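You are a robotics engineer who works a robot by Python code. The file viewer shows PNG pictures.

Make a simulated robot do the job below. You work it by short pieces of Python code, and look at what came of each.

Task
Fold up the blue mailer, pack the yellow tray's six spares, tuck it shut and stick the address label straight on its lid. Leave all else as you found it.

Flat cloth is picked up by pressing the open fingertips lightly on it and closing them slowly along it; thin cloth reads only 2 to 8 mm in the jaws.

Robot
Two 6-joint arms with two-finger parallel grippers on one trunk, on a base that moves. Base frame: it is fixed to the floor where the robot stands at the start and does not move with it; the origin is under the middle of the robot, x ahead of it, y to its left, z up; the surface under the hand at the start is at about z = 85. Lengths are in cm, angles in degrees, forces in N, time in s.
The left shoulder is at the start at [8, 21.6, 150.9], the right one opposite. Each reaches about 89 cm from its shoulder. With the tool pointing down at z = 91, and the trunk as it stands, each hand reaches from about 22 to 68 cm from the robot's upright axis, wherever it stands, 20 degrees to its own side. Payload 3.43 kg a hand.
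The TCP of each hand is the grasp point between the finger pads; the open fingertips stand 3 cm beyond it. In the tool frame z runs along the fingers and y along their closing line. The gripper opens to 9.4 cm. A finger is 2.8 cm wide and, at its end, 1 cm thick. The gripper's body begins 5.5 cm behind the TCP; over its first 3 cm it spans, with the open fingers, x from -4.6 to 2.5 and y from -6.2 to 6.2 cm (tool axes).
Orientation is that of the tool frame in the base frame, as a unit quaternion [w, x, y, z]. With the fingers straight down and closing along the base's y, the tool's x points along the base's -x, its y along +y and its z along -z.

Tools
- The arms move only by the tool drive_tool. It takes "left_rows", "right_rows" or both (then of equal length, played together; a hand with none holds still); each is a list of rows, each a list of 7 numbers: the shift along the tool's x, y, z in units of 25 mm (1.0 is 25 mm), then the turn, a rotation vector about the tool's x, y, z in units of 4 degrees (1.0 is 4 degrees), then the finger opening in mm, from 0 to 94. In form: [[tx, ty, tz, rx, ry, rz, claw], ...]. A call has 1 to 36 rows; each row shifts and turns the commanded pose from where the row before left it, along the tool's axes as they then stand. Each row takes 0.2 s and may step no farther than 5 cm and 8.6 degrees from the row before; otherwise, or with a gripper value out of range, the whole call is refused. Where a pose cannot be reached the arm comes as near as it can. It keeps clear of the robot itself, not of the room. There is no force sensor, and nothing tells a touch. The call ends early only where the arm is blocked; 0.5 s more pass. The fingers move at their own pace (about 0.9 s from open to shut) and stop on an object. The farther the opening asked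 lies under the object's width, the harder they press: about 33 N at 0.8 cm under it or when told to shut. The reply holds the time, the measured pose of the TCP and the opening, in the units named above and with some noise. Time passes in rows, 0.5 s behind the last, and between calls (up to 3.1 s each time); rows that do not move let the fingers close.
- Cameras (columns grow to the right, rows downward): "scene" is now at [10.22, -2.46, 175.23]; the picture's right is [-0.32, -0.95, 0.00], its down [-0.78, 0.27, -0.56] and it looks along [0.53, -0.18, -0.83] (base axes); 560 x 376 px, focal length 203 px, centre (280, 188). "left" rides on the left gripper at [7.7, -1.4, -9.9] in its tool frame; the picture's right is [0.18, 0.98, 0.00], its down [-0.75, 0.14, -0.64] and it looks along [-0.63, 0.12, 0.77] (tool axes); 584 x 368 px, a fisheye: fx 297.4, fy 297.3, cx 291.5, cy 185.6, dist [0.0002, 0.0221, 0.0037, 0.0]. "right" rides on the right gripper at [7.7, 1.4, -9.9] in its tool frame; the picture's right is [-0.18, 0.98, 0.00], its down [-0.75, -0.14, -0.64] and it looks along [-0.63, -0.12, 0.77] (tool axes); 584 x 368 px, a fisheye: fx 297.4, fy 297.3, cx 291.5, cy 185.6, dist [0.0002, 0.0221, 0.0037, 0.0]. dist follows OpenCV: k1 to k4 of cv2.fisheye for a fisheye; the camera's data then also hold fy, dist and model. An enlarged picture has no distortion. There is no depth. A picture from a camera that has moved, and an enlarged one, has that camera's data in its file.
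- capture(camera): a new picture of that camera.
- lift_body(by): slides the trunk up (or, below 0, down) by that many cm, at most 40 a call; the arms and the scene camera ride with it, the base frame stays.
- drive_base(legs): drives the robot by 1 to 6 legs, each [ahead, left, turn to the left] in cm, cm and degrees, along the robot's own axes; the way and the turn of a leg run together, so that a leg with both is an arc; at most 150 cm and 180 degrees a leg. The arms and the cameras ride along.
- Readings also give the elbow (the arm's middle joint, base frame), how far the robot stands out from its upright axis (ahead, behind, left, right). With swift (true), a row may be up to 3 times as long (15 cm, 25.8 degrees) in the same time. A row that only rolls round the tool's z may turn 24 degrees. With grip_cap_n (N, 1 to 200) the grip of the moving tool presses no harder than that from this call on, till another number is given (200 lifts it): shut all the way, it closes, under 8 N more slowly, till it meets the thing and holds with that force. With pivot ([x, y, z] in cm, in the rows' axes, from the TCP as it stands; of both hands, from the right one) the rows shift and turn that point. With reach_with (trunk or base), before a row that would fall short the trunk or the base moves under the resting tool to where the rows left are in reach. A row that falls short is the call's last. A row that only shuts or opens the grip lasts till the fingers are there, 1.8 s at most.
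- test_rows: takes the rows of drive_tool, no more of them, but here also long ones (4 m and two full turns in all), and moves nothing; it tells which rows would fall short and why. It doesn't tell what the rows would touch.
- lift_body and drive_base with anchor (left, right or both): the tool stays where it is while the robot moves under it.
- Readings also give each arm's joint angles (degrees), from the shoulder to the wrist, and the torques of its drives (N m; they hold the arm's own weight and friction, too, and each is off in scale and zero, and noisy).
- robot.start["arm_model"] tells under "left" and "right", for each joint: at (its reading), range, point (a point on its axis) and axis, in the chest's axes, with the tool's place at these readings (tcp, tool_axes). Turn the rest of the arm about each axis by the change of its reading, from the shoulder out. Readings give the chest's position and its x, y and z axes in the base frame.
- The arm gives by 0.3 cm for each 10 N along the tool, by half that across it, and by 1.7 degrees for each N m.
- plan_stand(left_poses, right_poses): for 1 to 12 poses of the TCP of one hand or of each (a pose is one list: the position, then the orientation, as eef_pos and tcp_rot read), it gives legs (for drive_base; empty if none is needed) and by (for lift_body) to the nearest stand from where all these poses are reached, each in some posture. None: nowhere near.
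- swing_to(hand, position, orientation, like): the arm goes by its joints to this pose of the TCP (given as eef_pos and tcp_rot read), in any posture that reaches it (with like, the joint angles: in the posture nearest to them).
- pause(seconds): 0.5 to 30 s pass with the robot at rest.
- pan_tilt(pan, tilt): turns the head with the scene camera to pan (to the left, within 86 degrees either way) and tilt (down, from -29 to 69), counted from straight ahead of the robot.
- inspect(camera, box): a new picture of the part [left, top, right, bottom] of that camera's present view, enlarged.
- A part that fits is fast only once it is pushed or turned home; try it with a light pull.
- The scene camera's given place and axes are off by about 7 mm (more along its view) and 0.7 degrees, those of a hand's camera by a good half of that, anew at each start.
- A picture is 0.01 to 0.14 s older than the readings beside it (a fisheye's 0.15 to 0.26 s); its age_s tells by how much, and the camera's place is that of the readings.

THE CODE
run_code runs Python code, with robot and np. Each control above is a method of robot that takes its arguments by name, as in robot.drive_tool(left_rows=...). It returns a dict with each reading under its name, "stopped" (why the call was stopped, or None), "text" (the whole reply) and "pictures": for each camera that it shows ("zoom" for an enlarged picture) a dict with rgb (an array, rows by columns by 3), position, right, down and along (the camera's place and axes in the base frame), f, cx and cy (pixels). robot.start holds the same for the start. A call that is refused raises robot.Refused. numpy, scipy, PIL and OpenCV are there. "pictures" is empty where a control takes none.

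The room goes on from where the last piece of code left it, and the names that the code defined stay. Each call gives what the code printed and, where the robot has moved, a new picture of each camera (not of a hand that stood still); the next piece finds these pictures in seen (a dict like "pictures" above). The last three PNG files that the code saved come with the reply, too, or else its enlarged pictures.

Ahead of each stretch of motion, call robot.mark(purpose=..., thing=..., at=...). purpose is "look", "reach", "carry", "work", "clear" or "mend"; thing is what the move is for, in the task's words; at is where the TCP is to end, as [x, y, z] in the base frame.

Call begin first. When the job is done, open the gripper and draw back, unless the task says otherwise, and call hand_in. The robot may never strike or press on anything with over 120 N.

Request:
begin()

```text
The code runs in /workdir/runs/start0.
time: 0.0
left_eef_pos: [52.4, -8.43, 109.33]
left_tcp_rot: [0.0, 0.0, 1.0, 0.0]
left_opening: 9.39
left_joint angles: [-34.0, 32.5, 0.0, 77.9, 0.0, -110.5, 34.0]
left_joint torques: [-2.33, 18.44, -0.23, 6.98, 0.12, 0.1, 0.17]
left_elbow: [26.88, 8.97, 122.44]
right_eef_pos: [42.49, -48.21, 106.65]
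right_tcp_rot: [0.001, 0.0, 1.0, -0.002]
right_opening: 9.38
right_joint angles: [37.7, 15.2, 0.0, 100.1, 0.0, -115.2, -37.6]
right_joint torques: [0.32, 12.61, 0.64, 7.58, -0.04, 0.13, 0.03]
right_elbow: [18.42, -29.5, 116.89]
trunk travel left (down, up): [-84.0, 0.0]
robot x, y, heading: [-0.12, -0.12, 0.3]
stands out: [57.8, 33.2, 31.2, 54.3]
chest position: [0.03, -0.05, 150.85]
chest axes: [[1.0, 0.0, -0.0002], [0.0, 1.0, 0.0001], [0.0002, -0.0001, 1.0]]
head pan, tilt: [-18.8, 55.9]
at 0 s; pictures: scene, right, left
```

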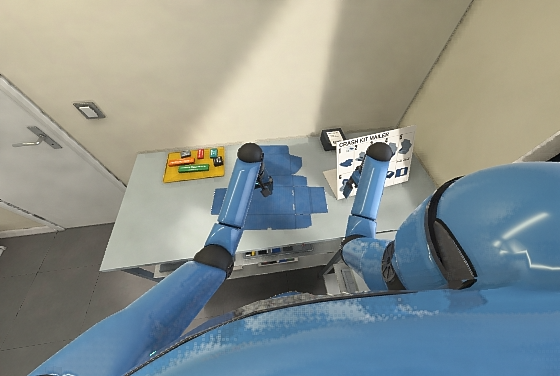

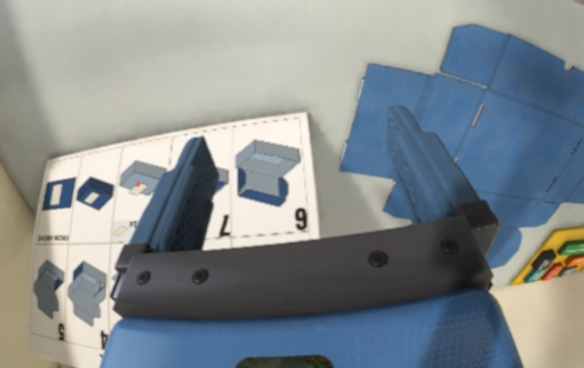

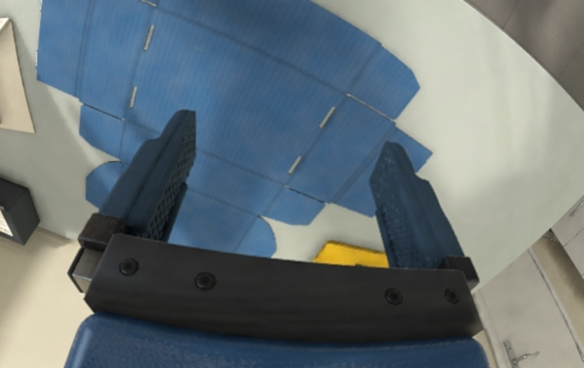

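```python
print(robot.start.keys())
print(robot.start["arm_model"])
from PIL import Image
import os
print(os.getcwd(), os.listdir('.'))
def sv(p,name): Image.fromarray(p['rgb']).save(name)
r=robot.inspect(camera="scene", box=[325,115,425,205]); z1=r['pictures']['zoom']; print(r['text']); print({k:v for k,v in z1.items() if k!='rgb'}, z1['rgb'].shape)
r=robot.inspect(camera="scene", box=[200,135,340,240]); z2=r['pictures']['zoom']
r=robot.inspect(camera="scene", box=[155,135,235,195]); z3=r['pictures']['zoom']
```

```text
dict_keys(['stopped', 'text', 'time', 'left_eef_pos', 'left_tcp_rot', 'left_opening', 'left_joint angles', 'left_joint torques', 'left_elbow', 'right_eef_pos', 'right_tcp_rot', 'right_opening', 'right_joint angles', 'right_joint torques', 'right_elbow', 'trunk travel left (down, up)', 'robot x, y, heading', 'stands out', 'chest position', 'chest axes', 'head pan, tilt', 'pictures', 'arm_model'])
{'left': {'at': [-34.0, 32.54, 0.0, 77.95, 0.0, -110.49, 33.99], 'range': [[-107.0, 107.0], [-66.0, 124.0], [0.0, 0.0], [2.0, 147.0], [-164.0, 164.0], [-115.0, 115.0], [-172.0, 172.0]], 'point': [[7.96, 21.58, 10.21], [7.97, 21.58, 0.02], [12.82, 18.31, -9.14], [26.72, 8.93, -28.54], [35.69, 2.88, -28.44], [52.46, -8.43, -20.88], [52.46, -8.43, -27.88]], 'axis': [[-0.0002, 0.0001, 1.0], [-0.5592, -0.829, 0.0], [0.0, 0.0, 0.0], [-0.5592, -0.829, 0.0], [-0.7765, 0.5237, -0.3504], [-0.5592, -0.8291, -0.0001], [-0.0003, 0.0001, 1.0]], 'slides': [False, False, False, False, False, False, False], 'tcp': [52.46, -8.43, -41.38], 'tool_axes': [[-1.0, 0.0001, -0.0003], [0.0001, 1.0, -0.0001], [0.0003, -0.0001, -1.0]]}, 'right': {'at': [37.68, 15.22, 0.0, 100.12, 0.0, -115.16, -37.65], 'range': [[-107.0, 107.0], [-66.0, 124.0], [0.0, 0.0], [2.0, 147.0], [-164.0, 164.0], [-115.0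, 115.0], [-172.0, 172.0]], 'point': [[7.96, -21.54, 10.21], [7.97, -21.54, 0.03], [10.23, -23.29, -10.47], [18.33, -29.55, -33.97], [26.85, -36.13, -32.97], [42.3, -48.06, -23.72], [42.31, -48.07, -30.72]], 'axis': [[0.0002, -0.0001, -1.0], [-0.6112, -0.7914, 0.0], [0.0, 0.0, 0.0], [-0.6112, -0.7914, 0.0], [0.7152, -0.5524, 0.4281], [-0.6112, -0.7914, 0.0], [0.0026, -0.0019, -1.0]], 'slides': [False, False, False, False, False, False, False], 'tcp': [42.35, -48.1, -44.22], 'tool_axes': [[-1.0, 0.0006, -0.0026], [0.0006, 1.0, -0.0019], [0.0026, -0.0019, -1.0]]}}
/workdir/runs/start0 ['now.json', '.link', '.new', '.mark', '.shown', 'printed.txt', 'pics']
4.18 times; it has an f, cx and cy of its own
{'position': array([ 10.22,  -2.46, 175.23]), 'right': array([-0.3215, -0.9469,  0.    ]), 'down': array([-0.7838,  0.2662, -0.5611]), 'along': array([ 0.5313, -0.1804, -0.8277]), 'f': 847.6, 'cx': -116.9, 'cy': 305.0, 'age_s': 0.036} (376, 560, 3)
at 0 s; pictures: 002_zoom.png, 003_zoom.png, 004_zoom.png
```

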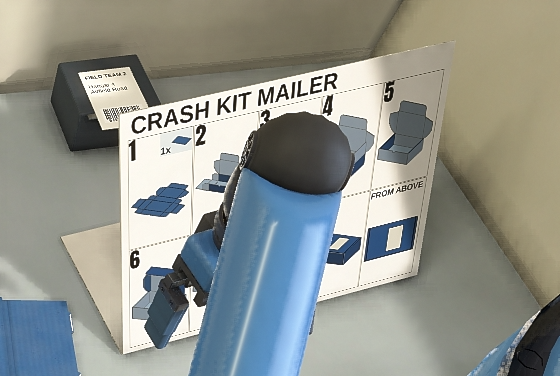

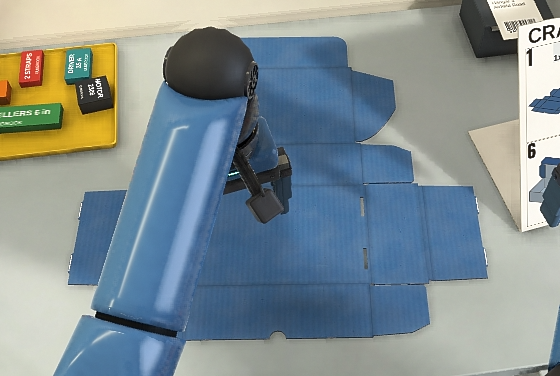

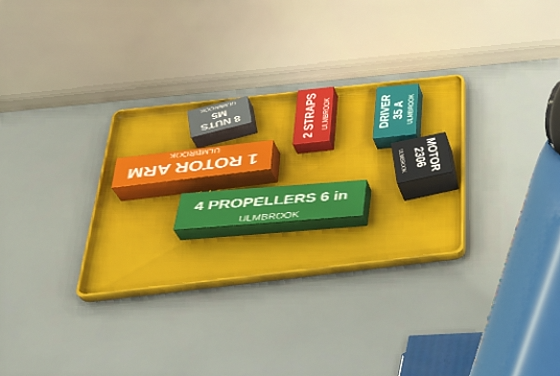

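```python
r=robot.inspect(camera="right", box=[20,100,330,368]); a=r['pictures']['zoom']; 
Image.fromarray(a['rgb']).rotate(180).resize((a['rgb'].shape[1]*2,a['rgb'].shape[0]*2),Image.LANCZOS).save('a.png')
r=robot.inspect(camera="right", box=[200,120,320,245]); a=r['pictures']['zoom']; 
Image.fromarray(a['rgb']).rotate(180).resize((a['rgb'].shape[1]*2,a['rgb'].shape[0]*2),Image.LANCZOS).save('b.png')
r=robot.inspect(camera="right", box=[30,140,190,250]); a=r['pictures']['zoom']; 
Image.fromarray(a['rgb']).rotate(180).resize((a['rgb'].shape[1]*2,a['rgb'].shape[0]*2),Image.LANCZOS).save('c.png')
print(os.listdir('pics'), open('now.json').read()[:1500])
```

```text
['001_scene.png', '001_right.png', '007_zoom.json', '004_zoom.png', '000_scene.png', '003_zoom.json', '005_zoom.png', '000_left.json', '001_right.json', '000_left.png', '002_zoom.json', '000_scene.json', '007_zoom.png', '000_right.png', '001_left.png', '001_left.json', '006_zoom.json', '006_zoom.png', '004_zoom.json', '003_zoom.png', '002_zoom.png', '005_zoom.json', '001_scene.json', '000_right.json'] {"scene": "pics/001_scene", "right": "pics/001_right", "left": "pics/001_left"}
at 0 s; pictures: a.png, b.png, c.png
```

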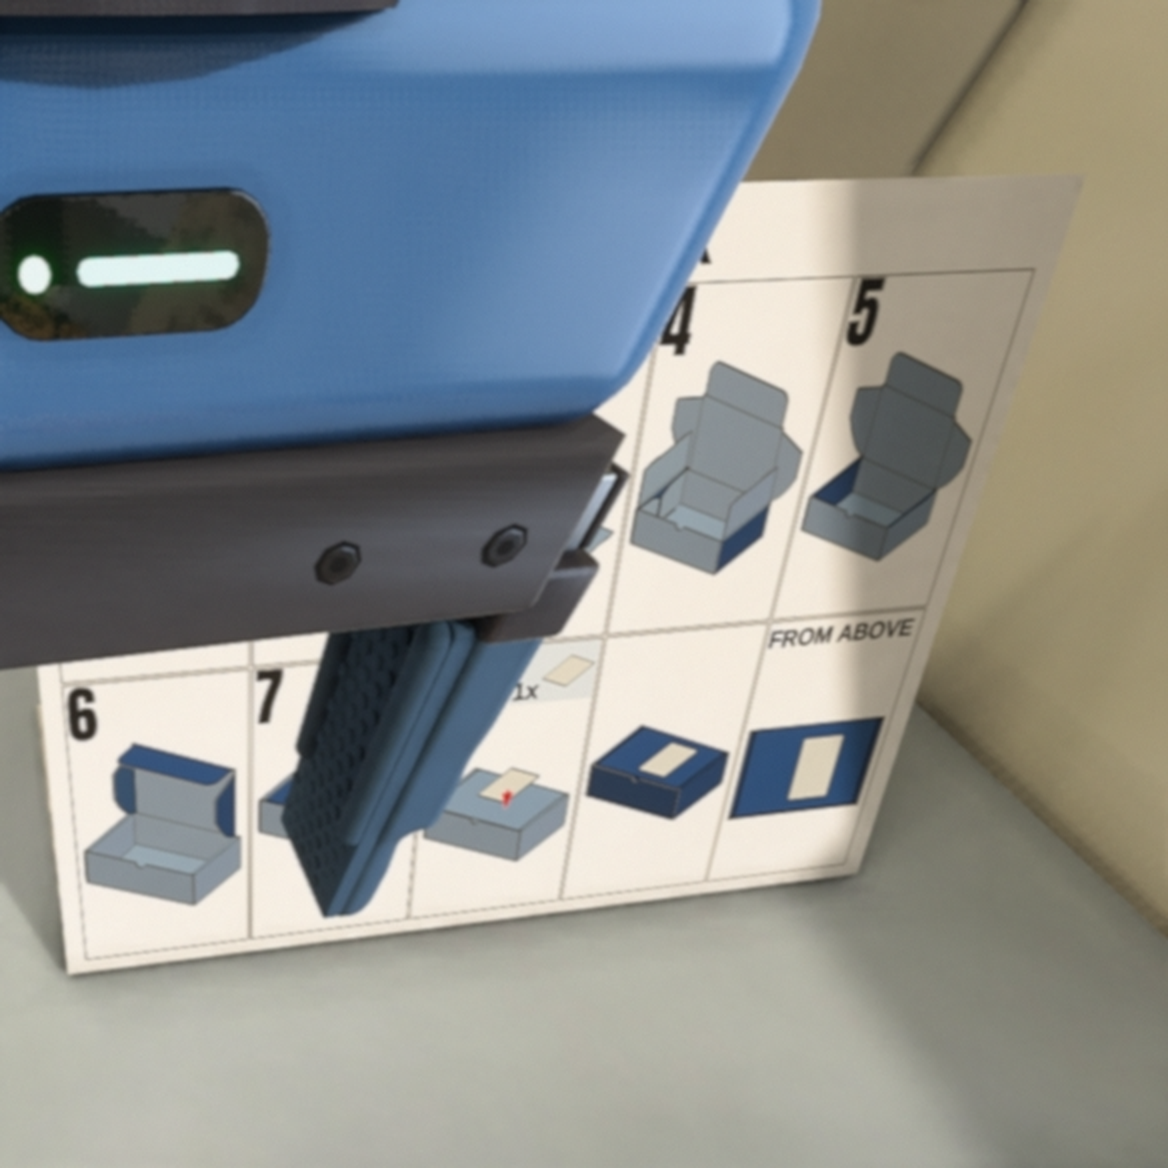

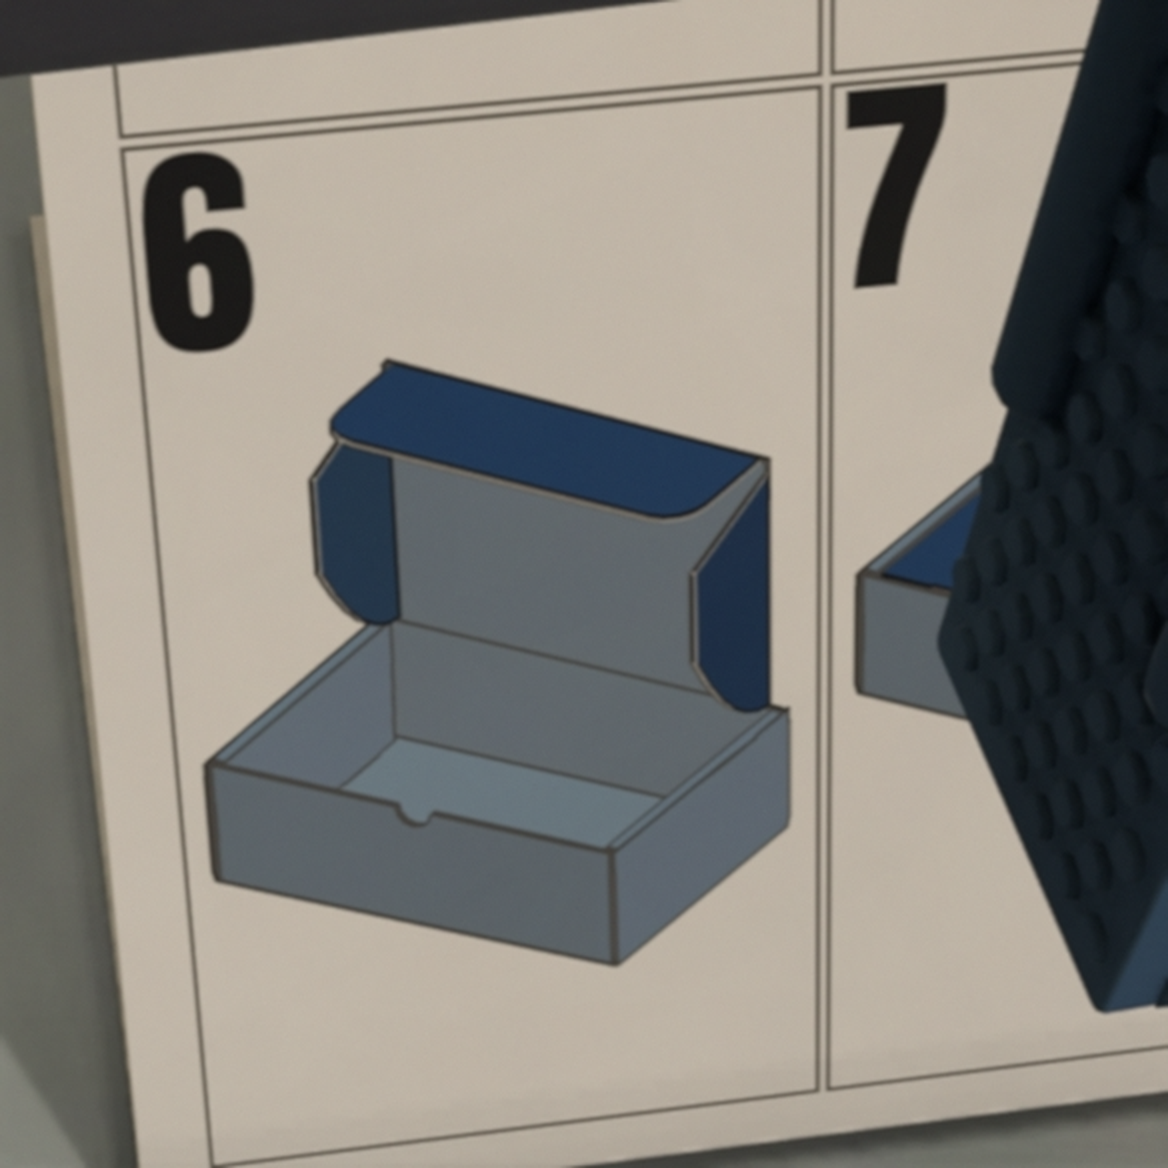

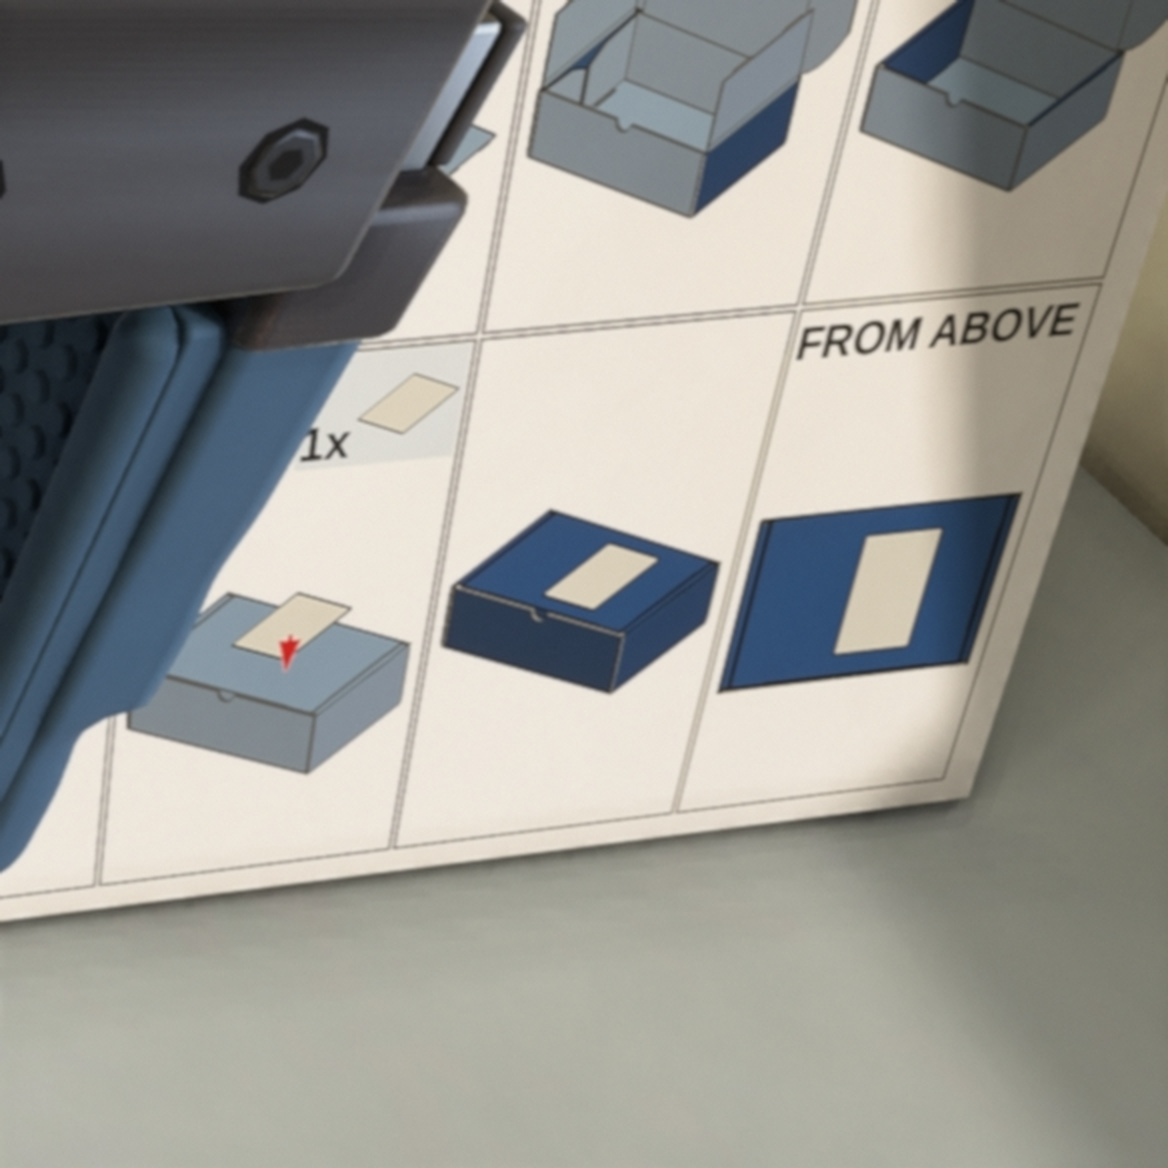

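```python
def zoom(cam,box,name=None,scale=2,rot=False):
    r=robot.inspect(camera=cam, box=[int(b) for b in box]); a=r['pictures']['zoom']
    if name:
        im=Image.fromarray(a['rgb'])
        if rot: im=im.rotate(180)
        im.resize((int(a['rgb'].shape[1]*scale),int(a['rgb'].shape[0]*scale)),Image.LANCZOS).save(name)
    return a
a=zoom('scene',[330,135,400,190],'a.png')
b=zoom('scene',[310,115,360,160],'b.png')
c=zoom('left',[20,0,450,300],'c.png')
print({k:v for k,v in c.items() if k!='rgb'}, c['rgb'].shape)
print({k:v for k,v in seen['left'].items() if k!='rgb'})
```

```text
{'position': array([ 44.76,  -9.82, 119.37]), 'right': array([-0.1841,  0.9829,  0.0011]), 'down': array([0.7538, 0.1406, 0.6418]), 'along': array([ 0.6307,  0.119 , -0.7669]), 'f': 266.8, 'cx': 401.1, 'cy': 353.6, 'age_s': 0.207} (584, 584, 3)
{'position': array([ 44.76,  -9.82, 119.37]), 'right': array([-0.1841,  0.9829,  0.0011]), 'down': array([0.7538, 0.1406, 0.6418]), 'along': array([ 0.6307,  0.119 , -0.7669]), 'f': 297.4, 'cx': 291.5, 'cy': 185.6, 'fy': 297.3, 'dist': array([0.0002, 0.0221, 0.0037, 0.    ]), 'model': 'fisheye', 'age_s': 0.207}
at 0 s; pictures: a.png, b.png, c.png
```

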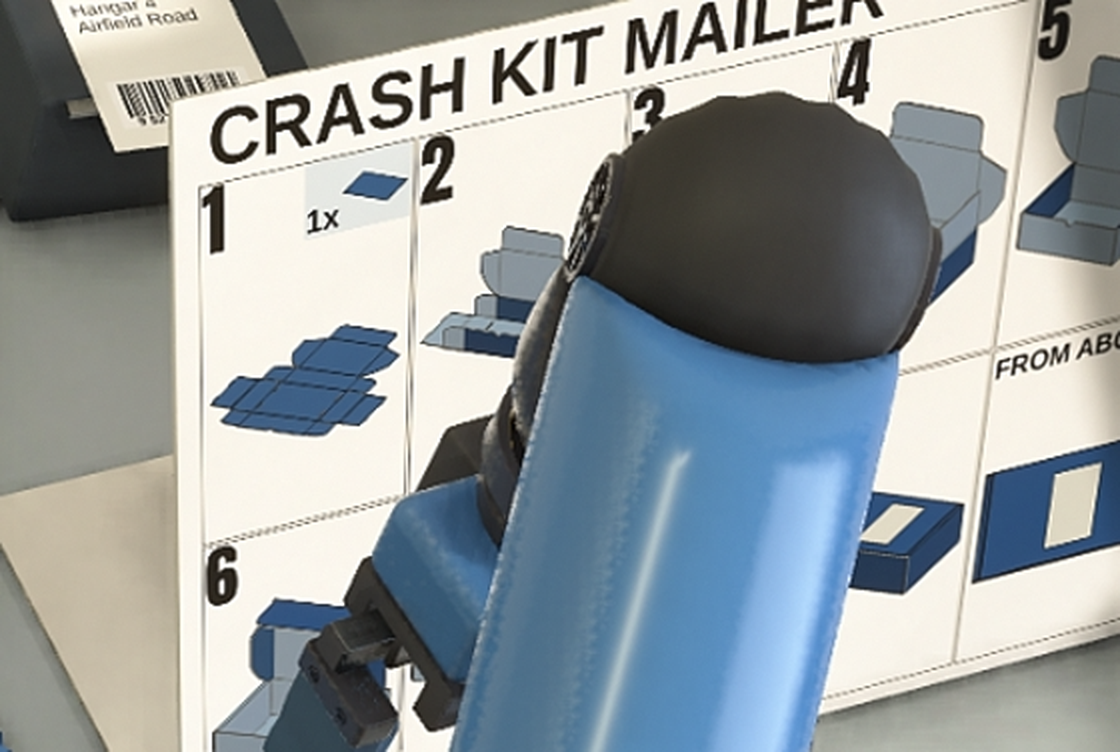

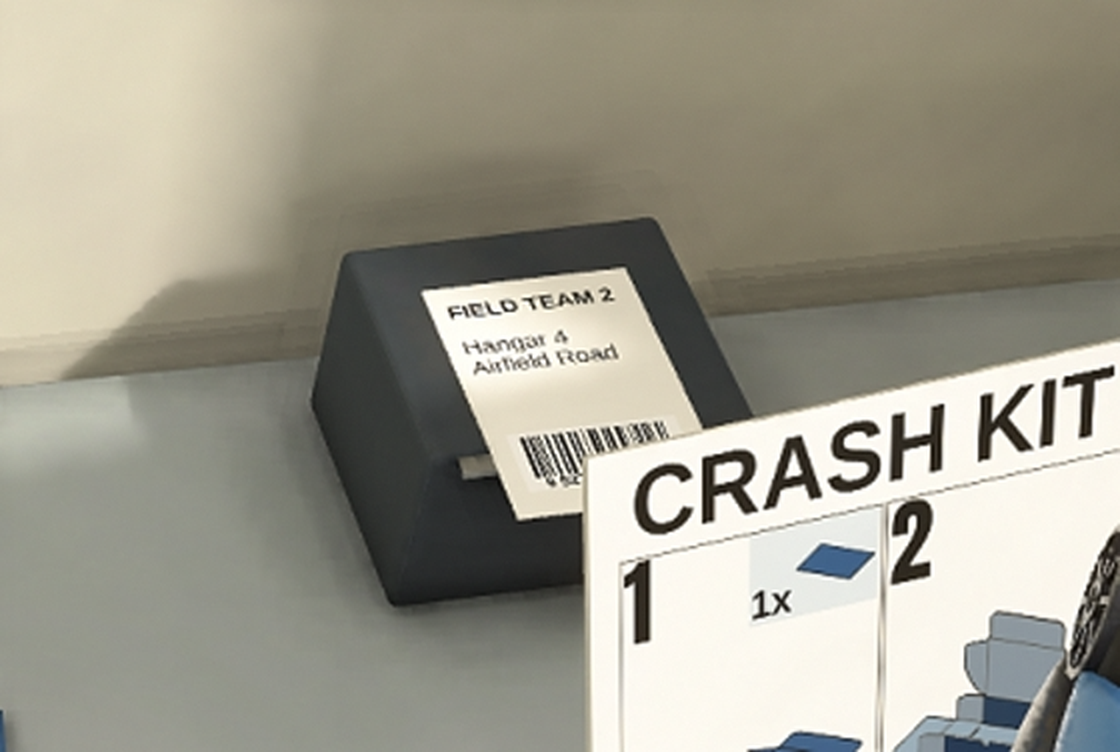

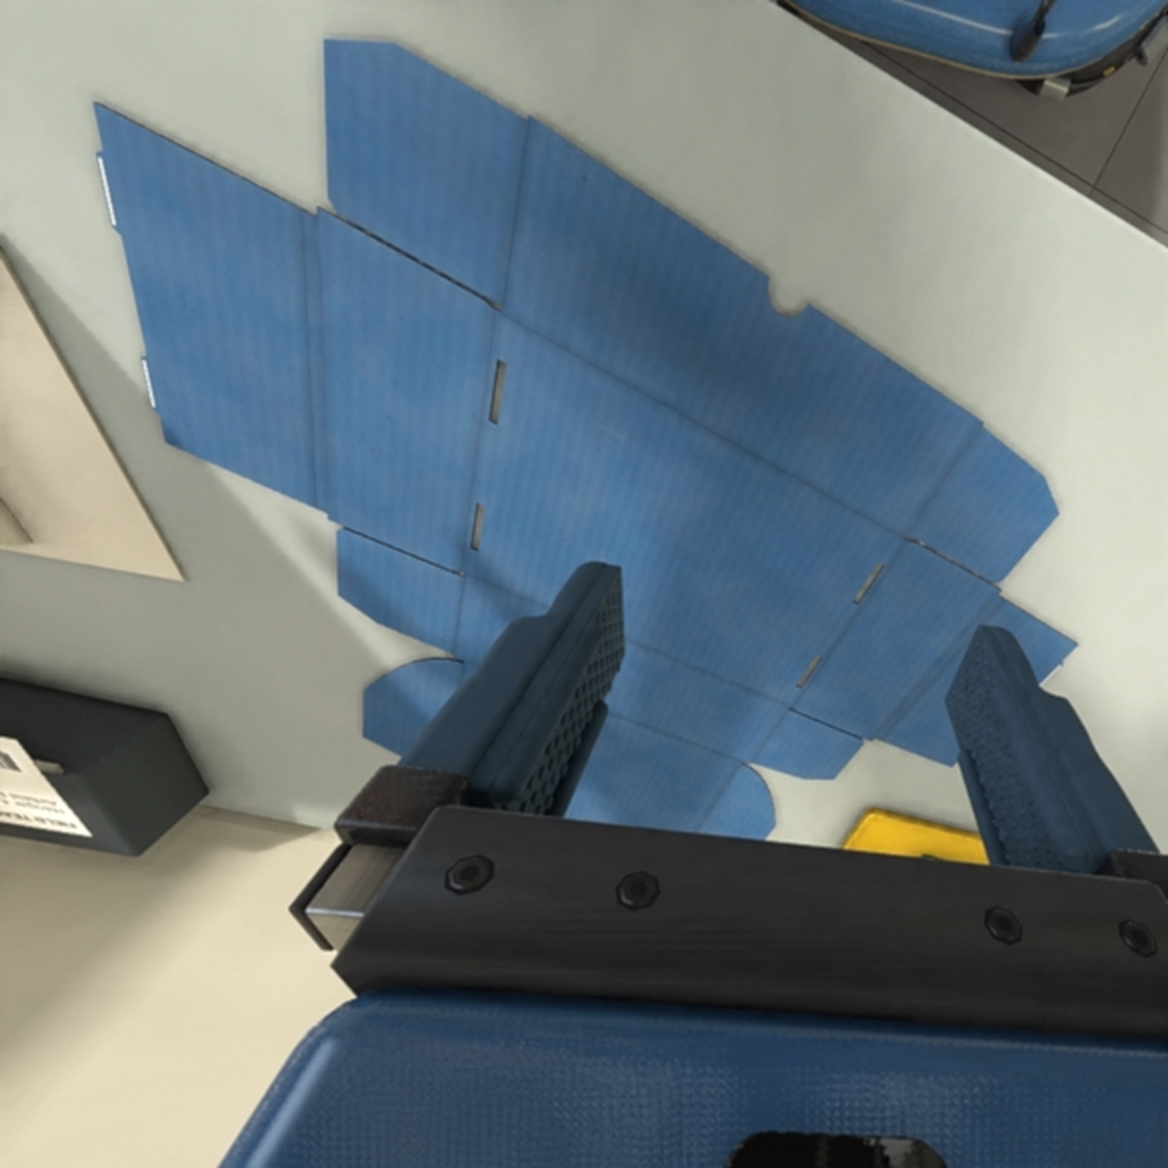

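```python
import cv2
from scipy.spatial.transform import Rotation as Rot, Slerp
np.set_printoptions(precision=2,suppress=True,linewidth=160)
def proj(p,P):
    P=np.asarray(P,float); d=P-p['position']
    x=d@p['right']; y=d@p['down']; z=d@p['along']
    if p.get('model')=='fisheye':
        r=np.hypot(x,y); th=np.arctan2(r,z); k=p['dist']
        td=th*(1+k[0]*th**2+k[1]*th**4+k[2]*th**6+k[3]*th**8)
        s=td/np.maximum(r,1e-9)
        return np.stack([p['cx']+p['f']*x*s,p['cy']+p.get('fy',p['f'])*y*s],-1)
    z=np.where(z>1e-3,z,1e-3)
    return np.stack([p['cx']+p['f']*x/z,p['cy']+p['f']*y/z],-1)
def ray(p,u,v):
    x=(u-p['cx'])/p['f']; y=(v-p['cy'])/p.get('fy',p['f'])
    if p.get('model')=='fisheye':
        td=np.hypot(x,y); th=td; k=p['dist']
        for _ in range(20): th=td/(1+k[0]*th**2+k[1]*th**4+k[2]*th**6)
        s=np.sin(th)/max(td,1e-9); d=x*s*p['right']+y*s*p['down']+np.cos(th)*p['along']
    else: d=x*p['right']+y*p['down']+p['along']
    return d/np.linalg.norm(d)
def onz(p,u,v,z):
    d=ray(p,u,v); return p['position']+d*(z-p['position'][2])/d[2]
def tri(obs):
    A=np.zeros((3,3)); b=np.zeros(3)
    for p,u,v in obs:
        d=ray(p,u,v); M=np.eye(3)-np.outer(d,d); A+=M; b+=M@p['position']
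    X=np.linalg.solve(A,b)
    return X,[float(np.linalg.norm(np.cross(X-p['position'],ray(p,u,v)))) for p,u,v in obs]
def ortho(p,z,xr,yr,s=15,name=None,grid=5):
    xs=np.arange(xr[1],xr[0],-1/s); ys=np.arange(yr[1],yr[0],-1/s)
    X,Y=np.meshgrid(xs,ys,indexing='ij'); P=np.stack([X,Y,np.full_like(X,z)],-1)
    uv=(proj(p,P)-0.5).astype(np.float32)
    im=cv2.remap(p['rgb'],uv[...,0],uv[...,1],cv2.INTER_CUBIC)
    if grid:
        for x in range(int(np.ceil(xr[0]/grid))*grid,int(xr[1])+1,grid):
            r=int(round((xr[1]-x)*s)); cv2.putText(im,str(x),(0,r-2),0,0.45,(255,0,0),1)
            for y in range(int(np.ceil(yr[0]/grid))*grid,int(yr[1])+1,grid):
                c=int(round((yr[1]-y)*s)); cv2.drawMarker(im,(c,r),(255,0,0),cv2.MARKER_CROSS,7,1)
        for y in range(int(np.ceil(yr[0]/grid))*grid,int(yr[1])+1,grid):
            c=int(round((yr[1]-y)*s)); cv2.putText(im,str(y),(c+2,12),0,0.45,(255,0,0),1)
    if name: Image.fromarray(im).save(name)
    return im
L0=c; S0=z2
ortho(L0,85,(25,85),(-45,25),16,'a.png'); ortho(S0,85,(25,85),(-45,25),16,'b.png'); ortho(seen['scene'],85,(10,100),(-85,65),8,'c.png',10);
for (ul,vl),(us,vs) in [((95,102),(487,278)),((165,441),(472,186)),((325,39),(430,323)),((1077,643),(69,284)),((788,315),(278,331)),((498,390),(366,259)),((478,527),(363,207))]:
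    print(tri([(L0,ul/2,vl/2),(S0,us,vs)]))
```

```text
(array([ 45.33, -38.66,  87.48]), [0.21743583935919525, 0.21743583935920507])
(array([ 59.26, -43.26,  87.41]), [0.5391495206863122, 0.5391495206863058])
(array([ 41.82, -28.72,  87.81]), [0.0983397959304918, 0.09833979593049239])
(array([63.32, 14.95, 85.4 ]), [0.5669696946498732, 0.5669696946498631])
(array([46.82, -9.95, 88.51]), [0.13899564972338085, 0.13899564972337727])
(array([ 52.47, -23.82,  89.16]), [0.22370723212926796, 0.2237072321292823])
(array([ 60.58, -26.63,  88.34]), [0.4121013809626414, 0.4121013809626359])
at 0 s; pictures: a.png, b.png, c.png
```

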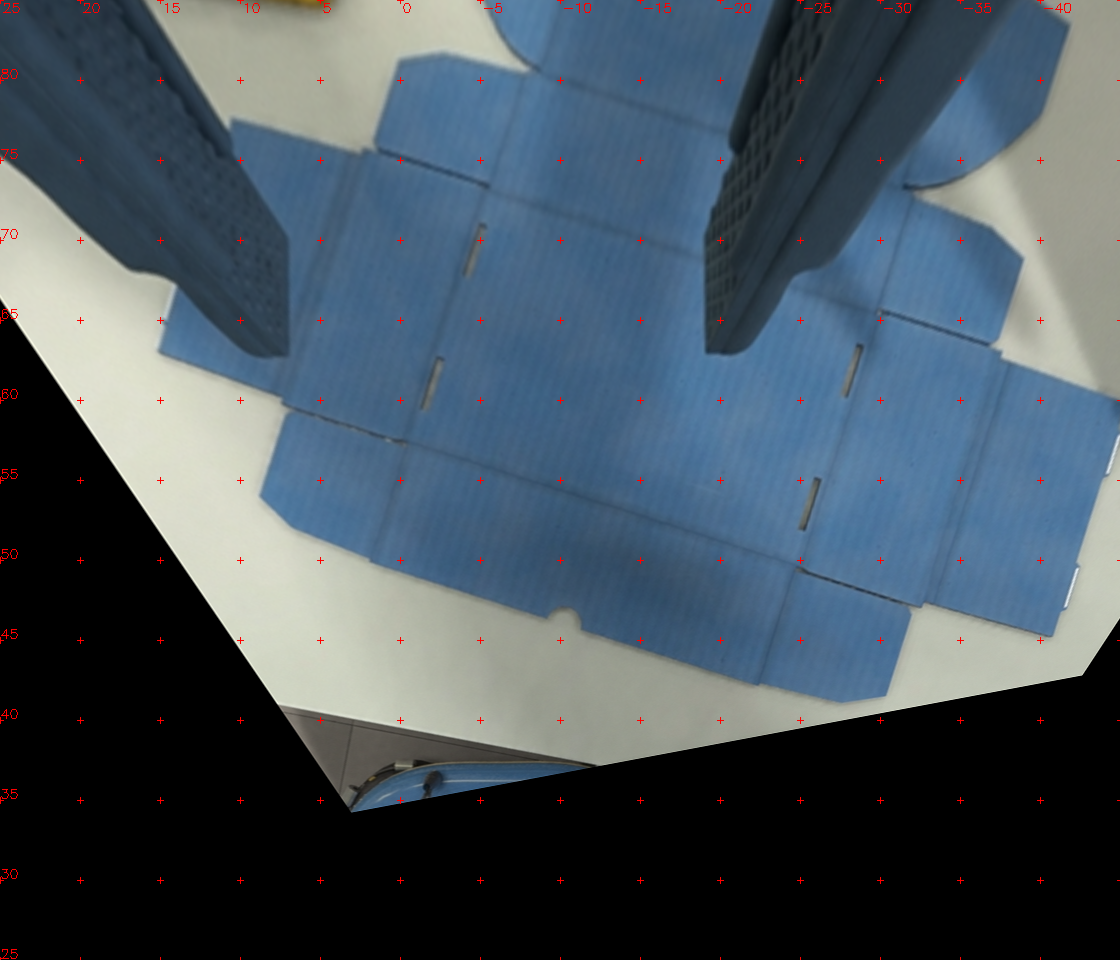

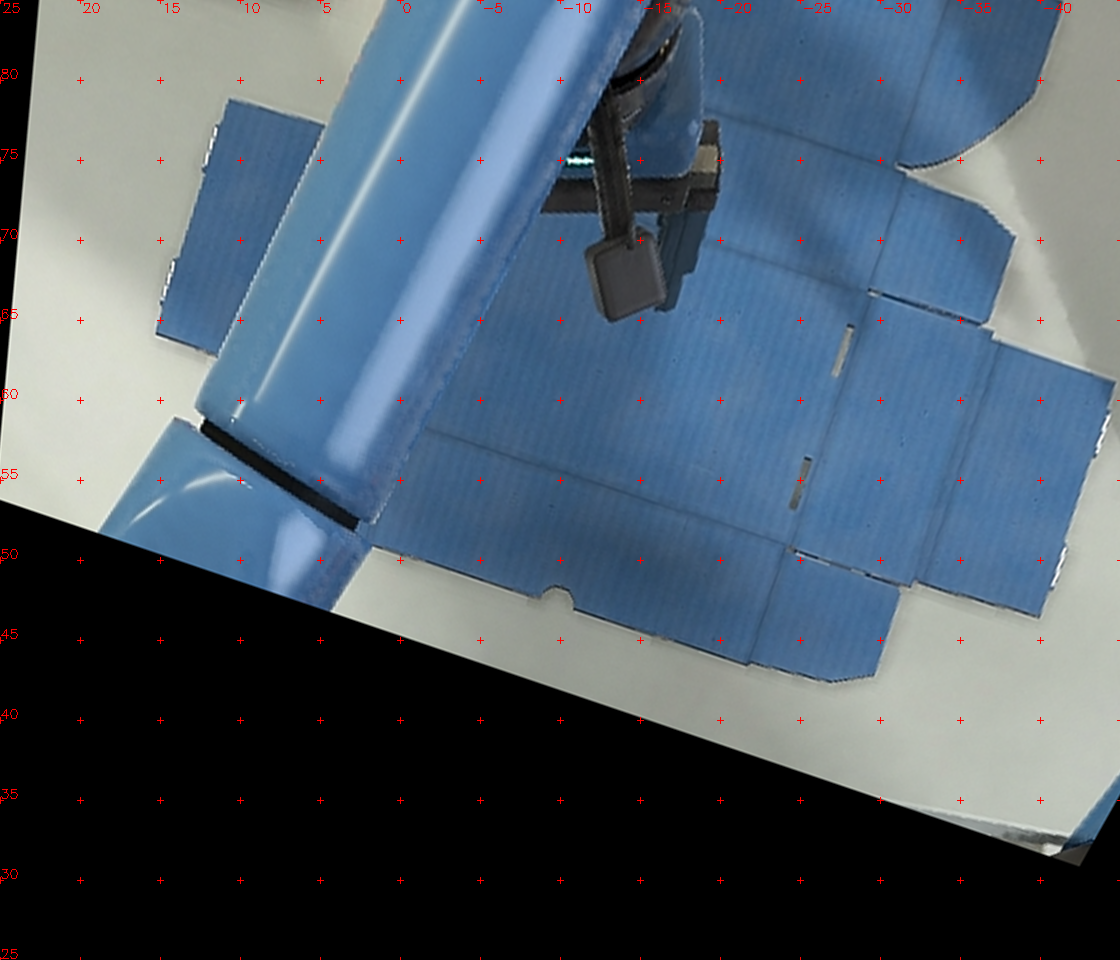

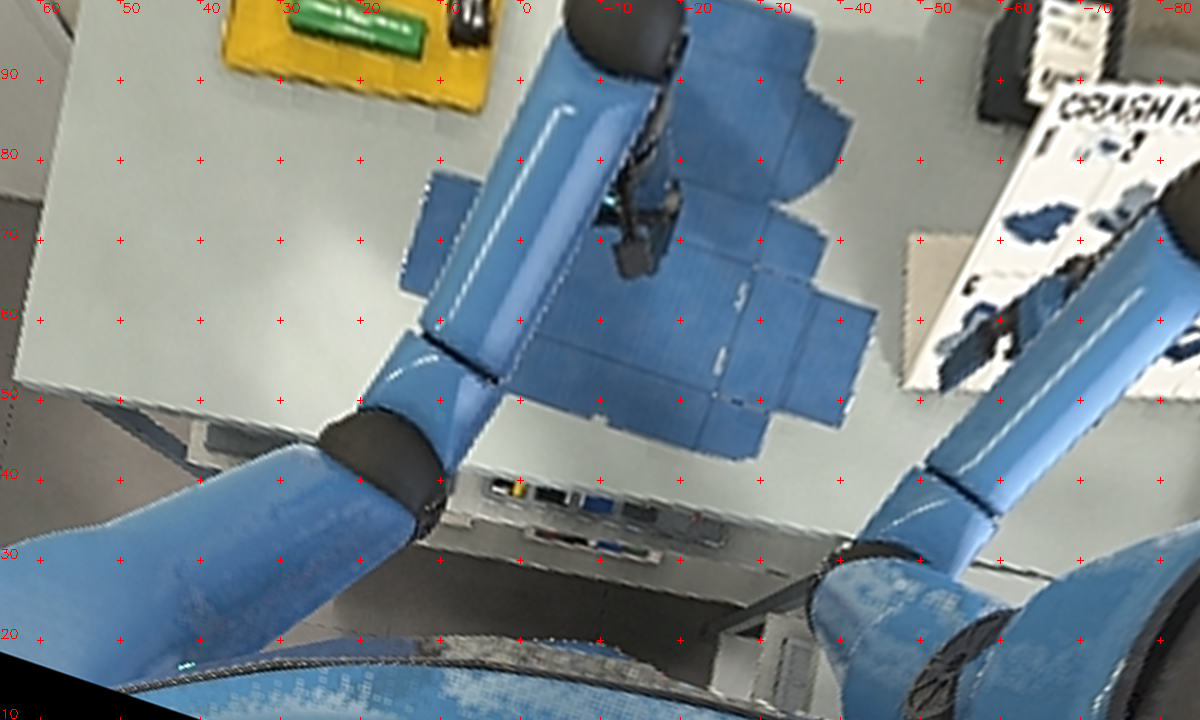

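```python
La=zoom('left',[25,50,125,150],'a.png')
Ra=zoom('right',[330,10,530,210],'b.png')
Lb=zoom('left',[330,50,450,200],'c.png')
```

```text
at 0 s; pictures: a.png, b.png, c.png
```

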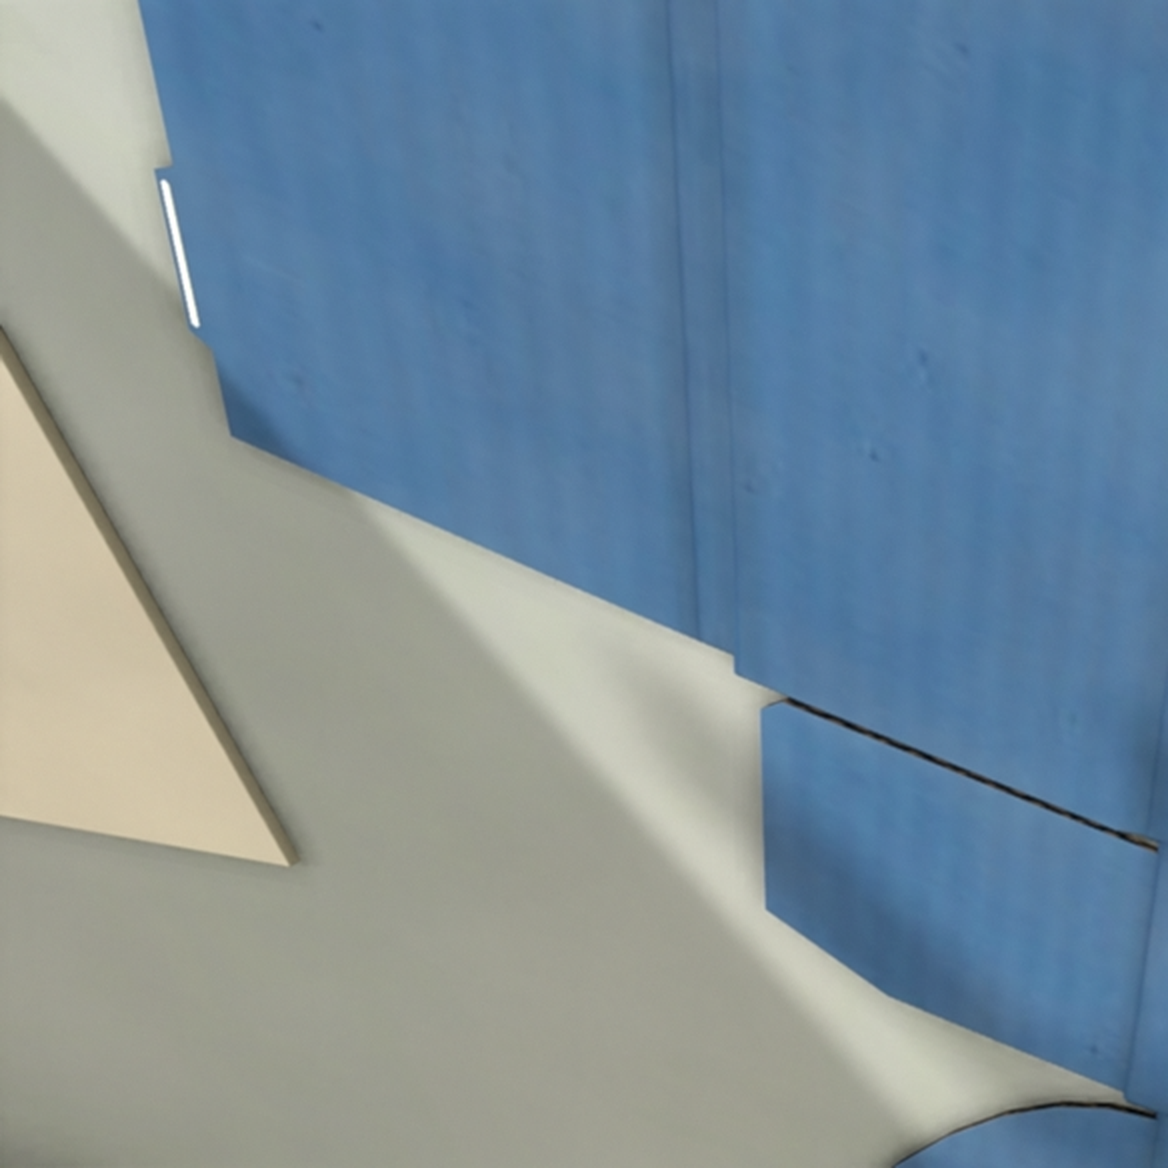

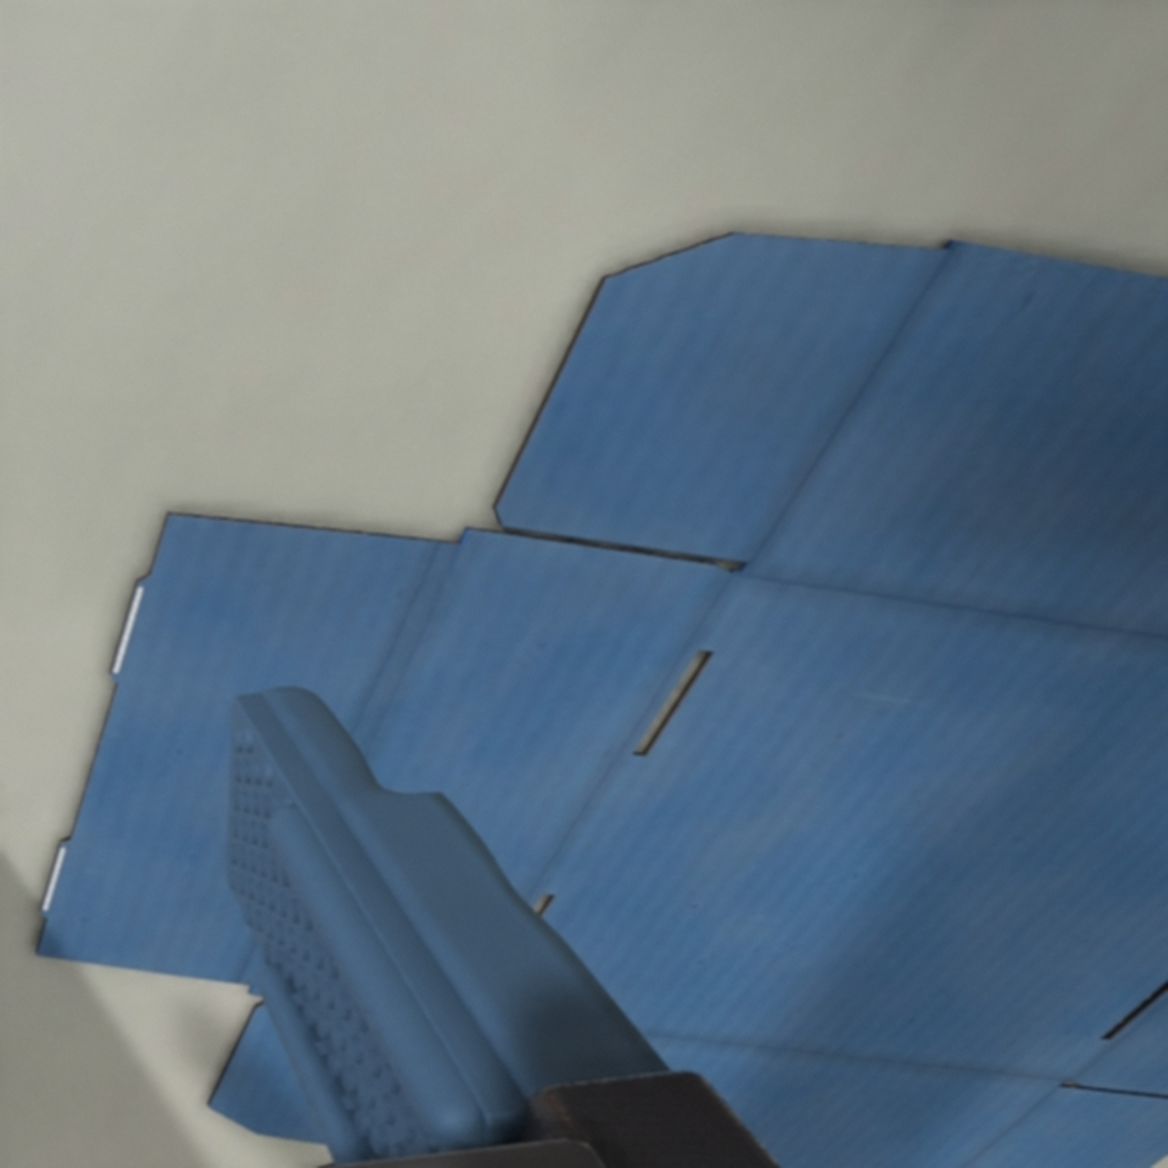

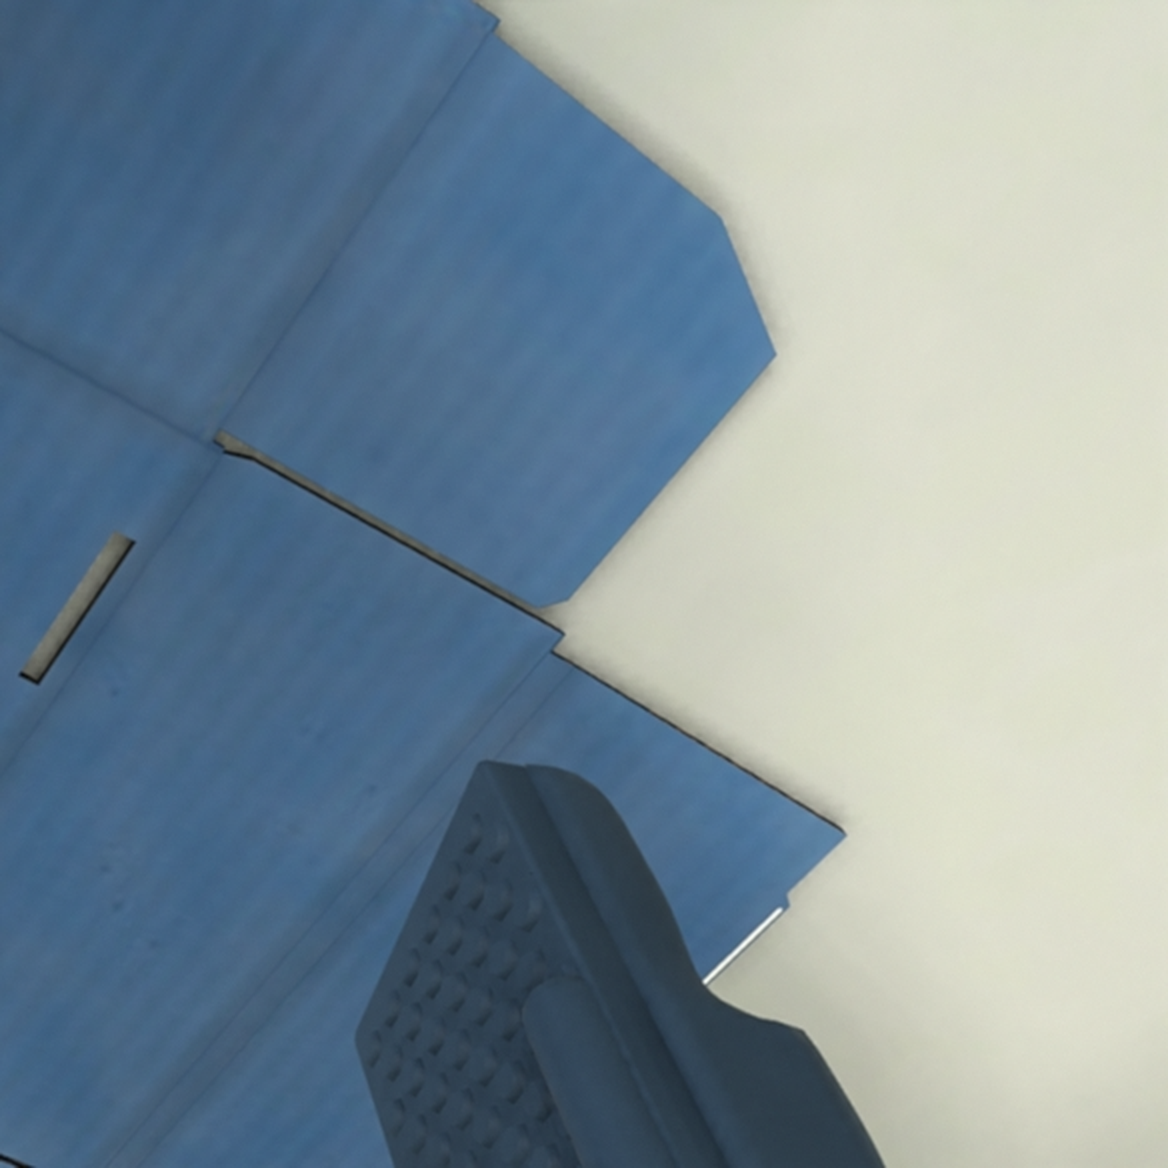

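```python
Lc=zoom('left',[30,0,260,130],'a.png')
Ld=zoom('left',[220,0,420,130],'b.png')
Re=zoom('right',[440,10,584,210],'c.png')
```

```text
at 0 s; pictures: a.png, b.png, c.png
```

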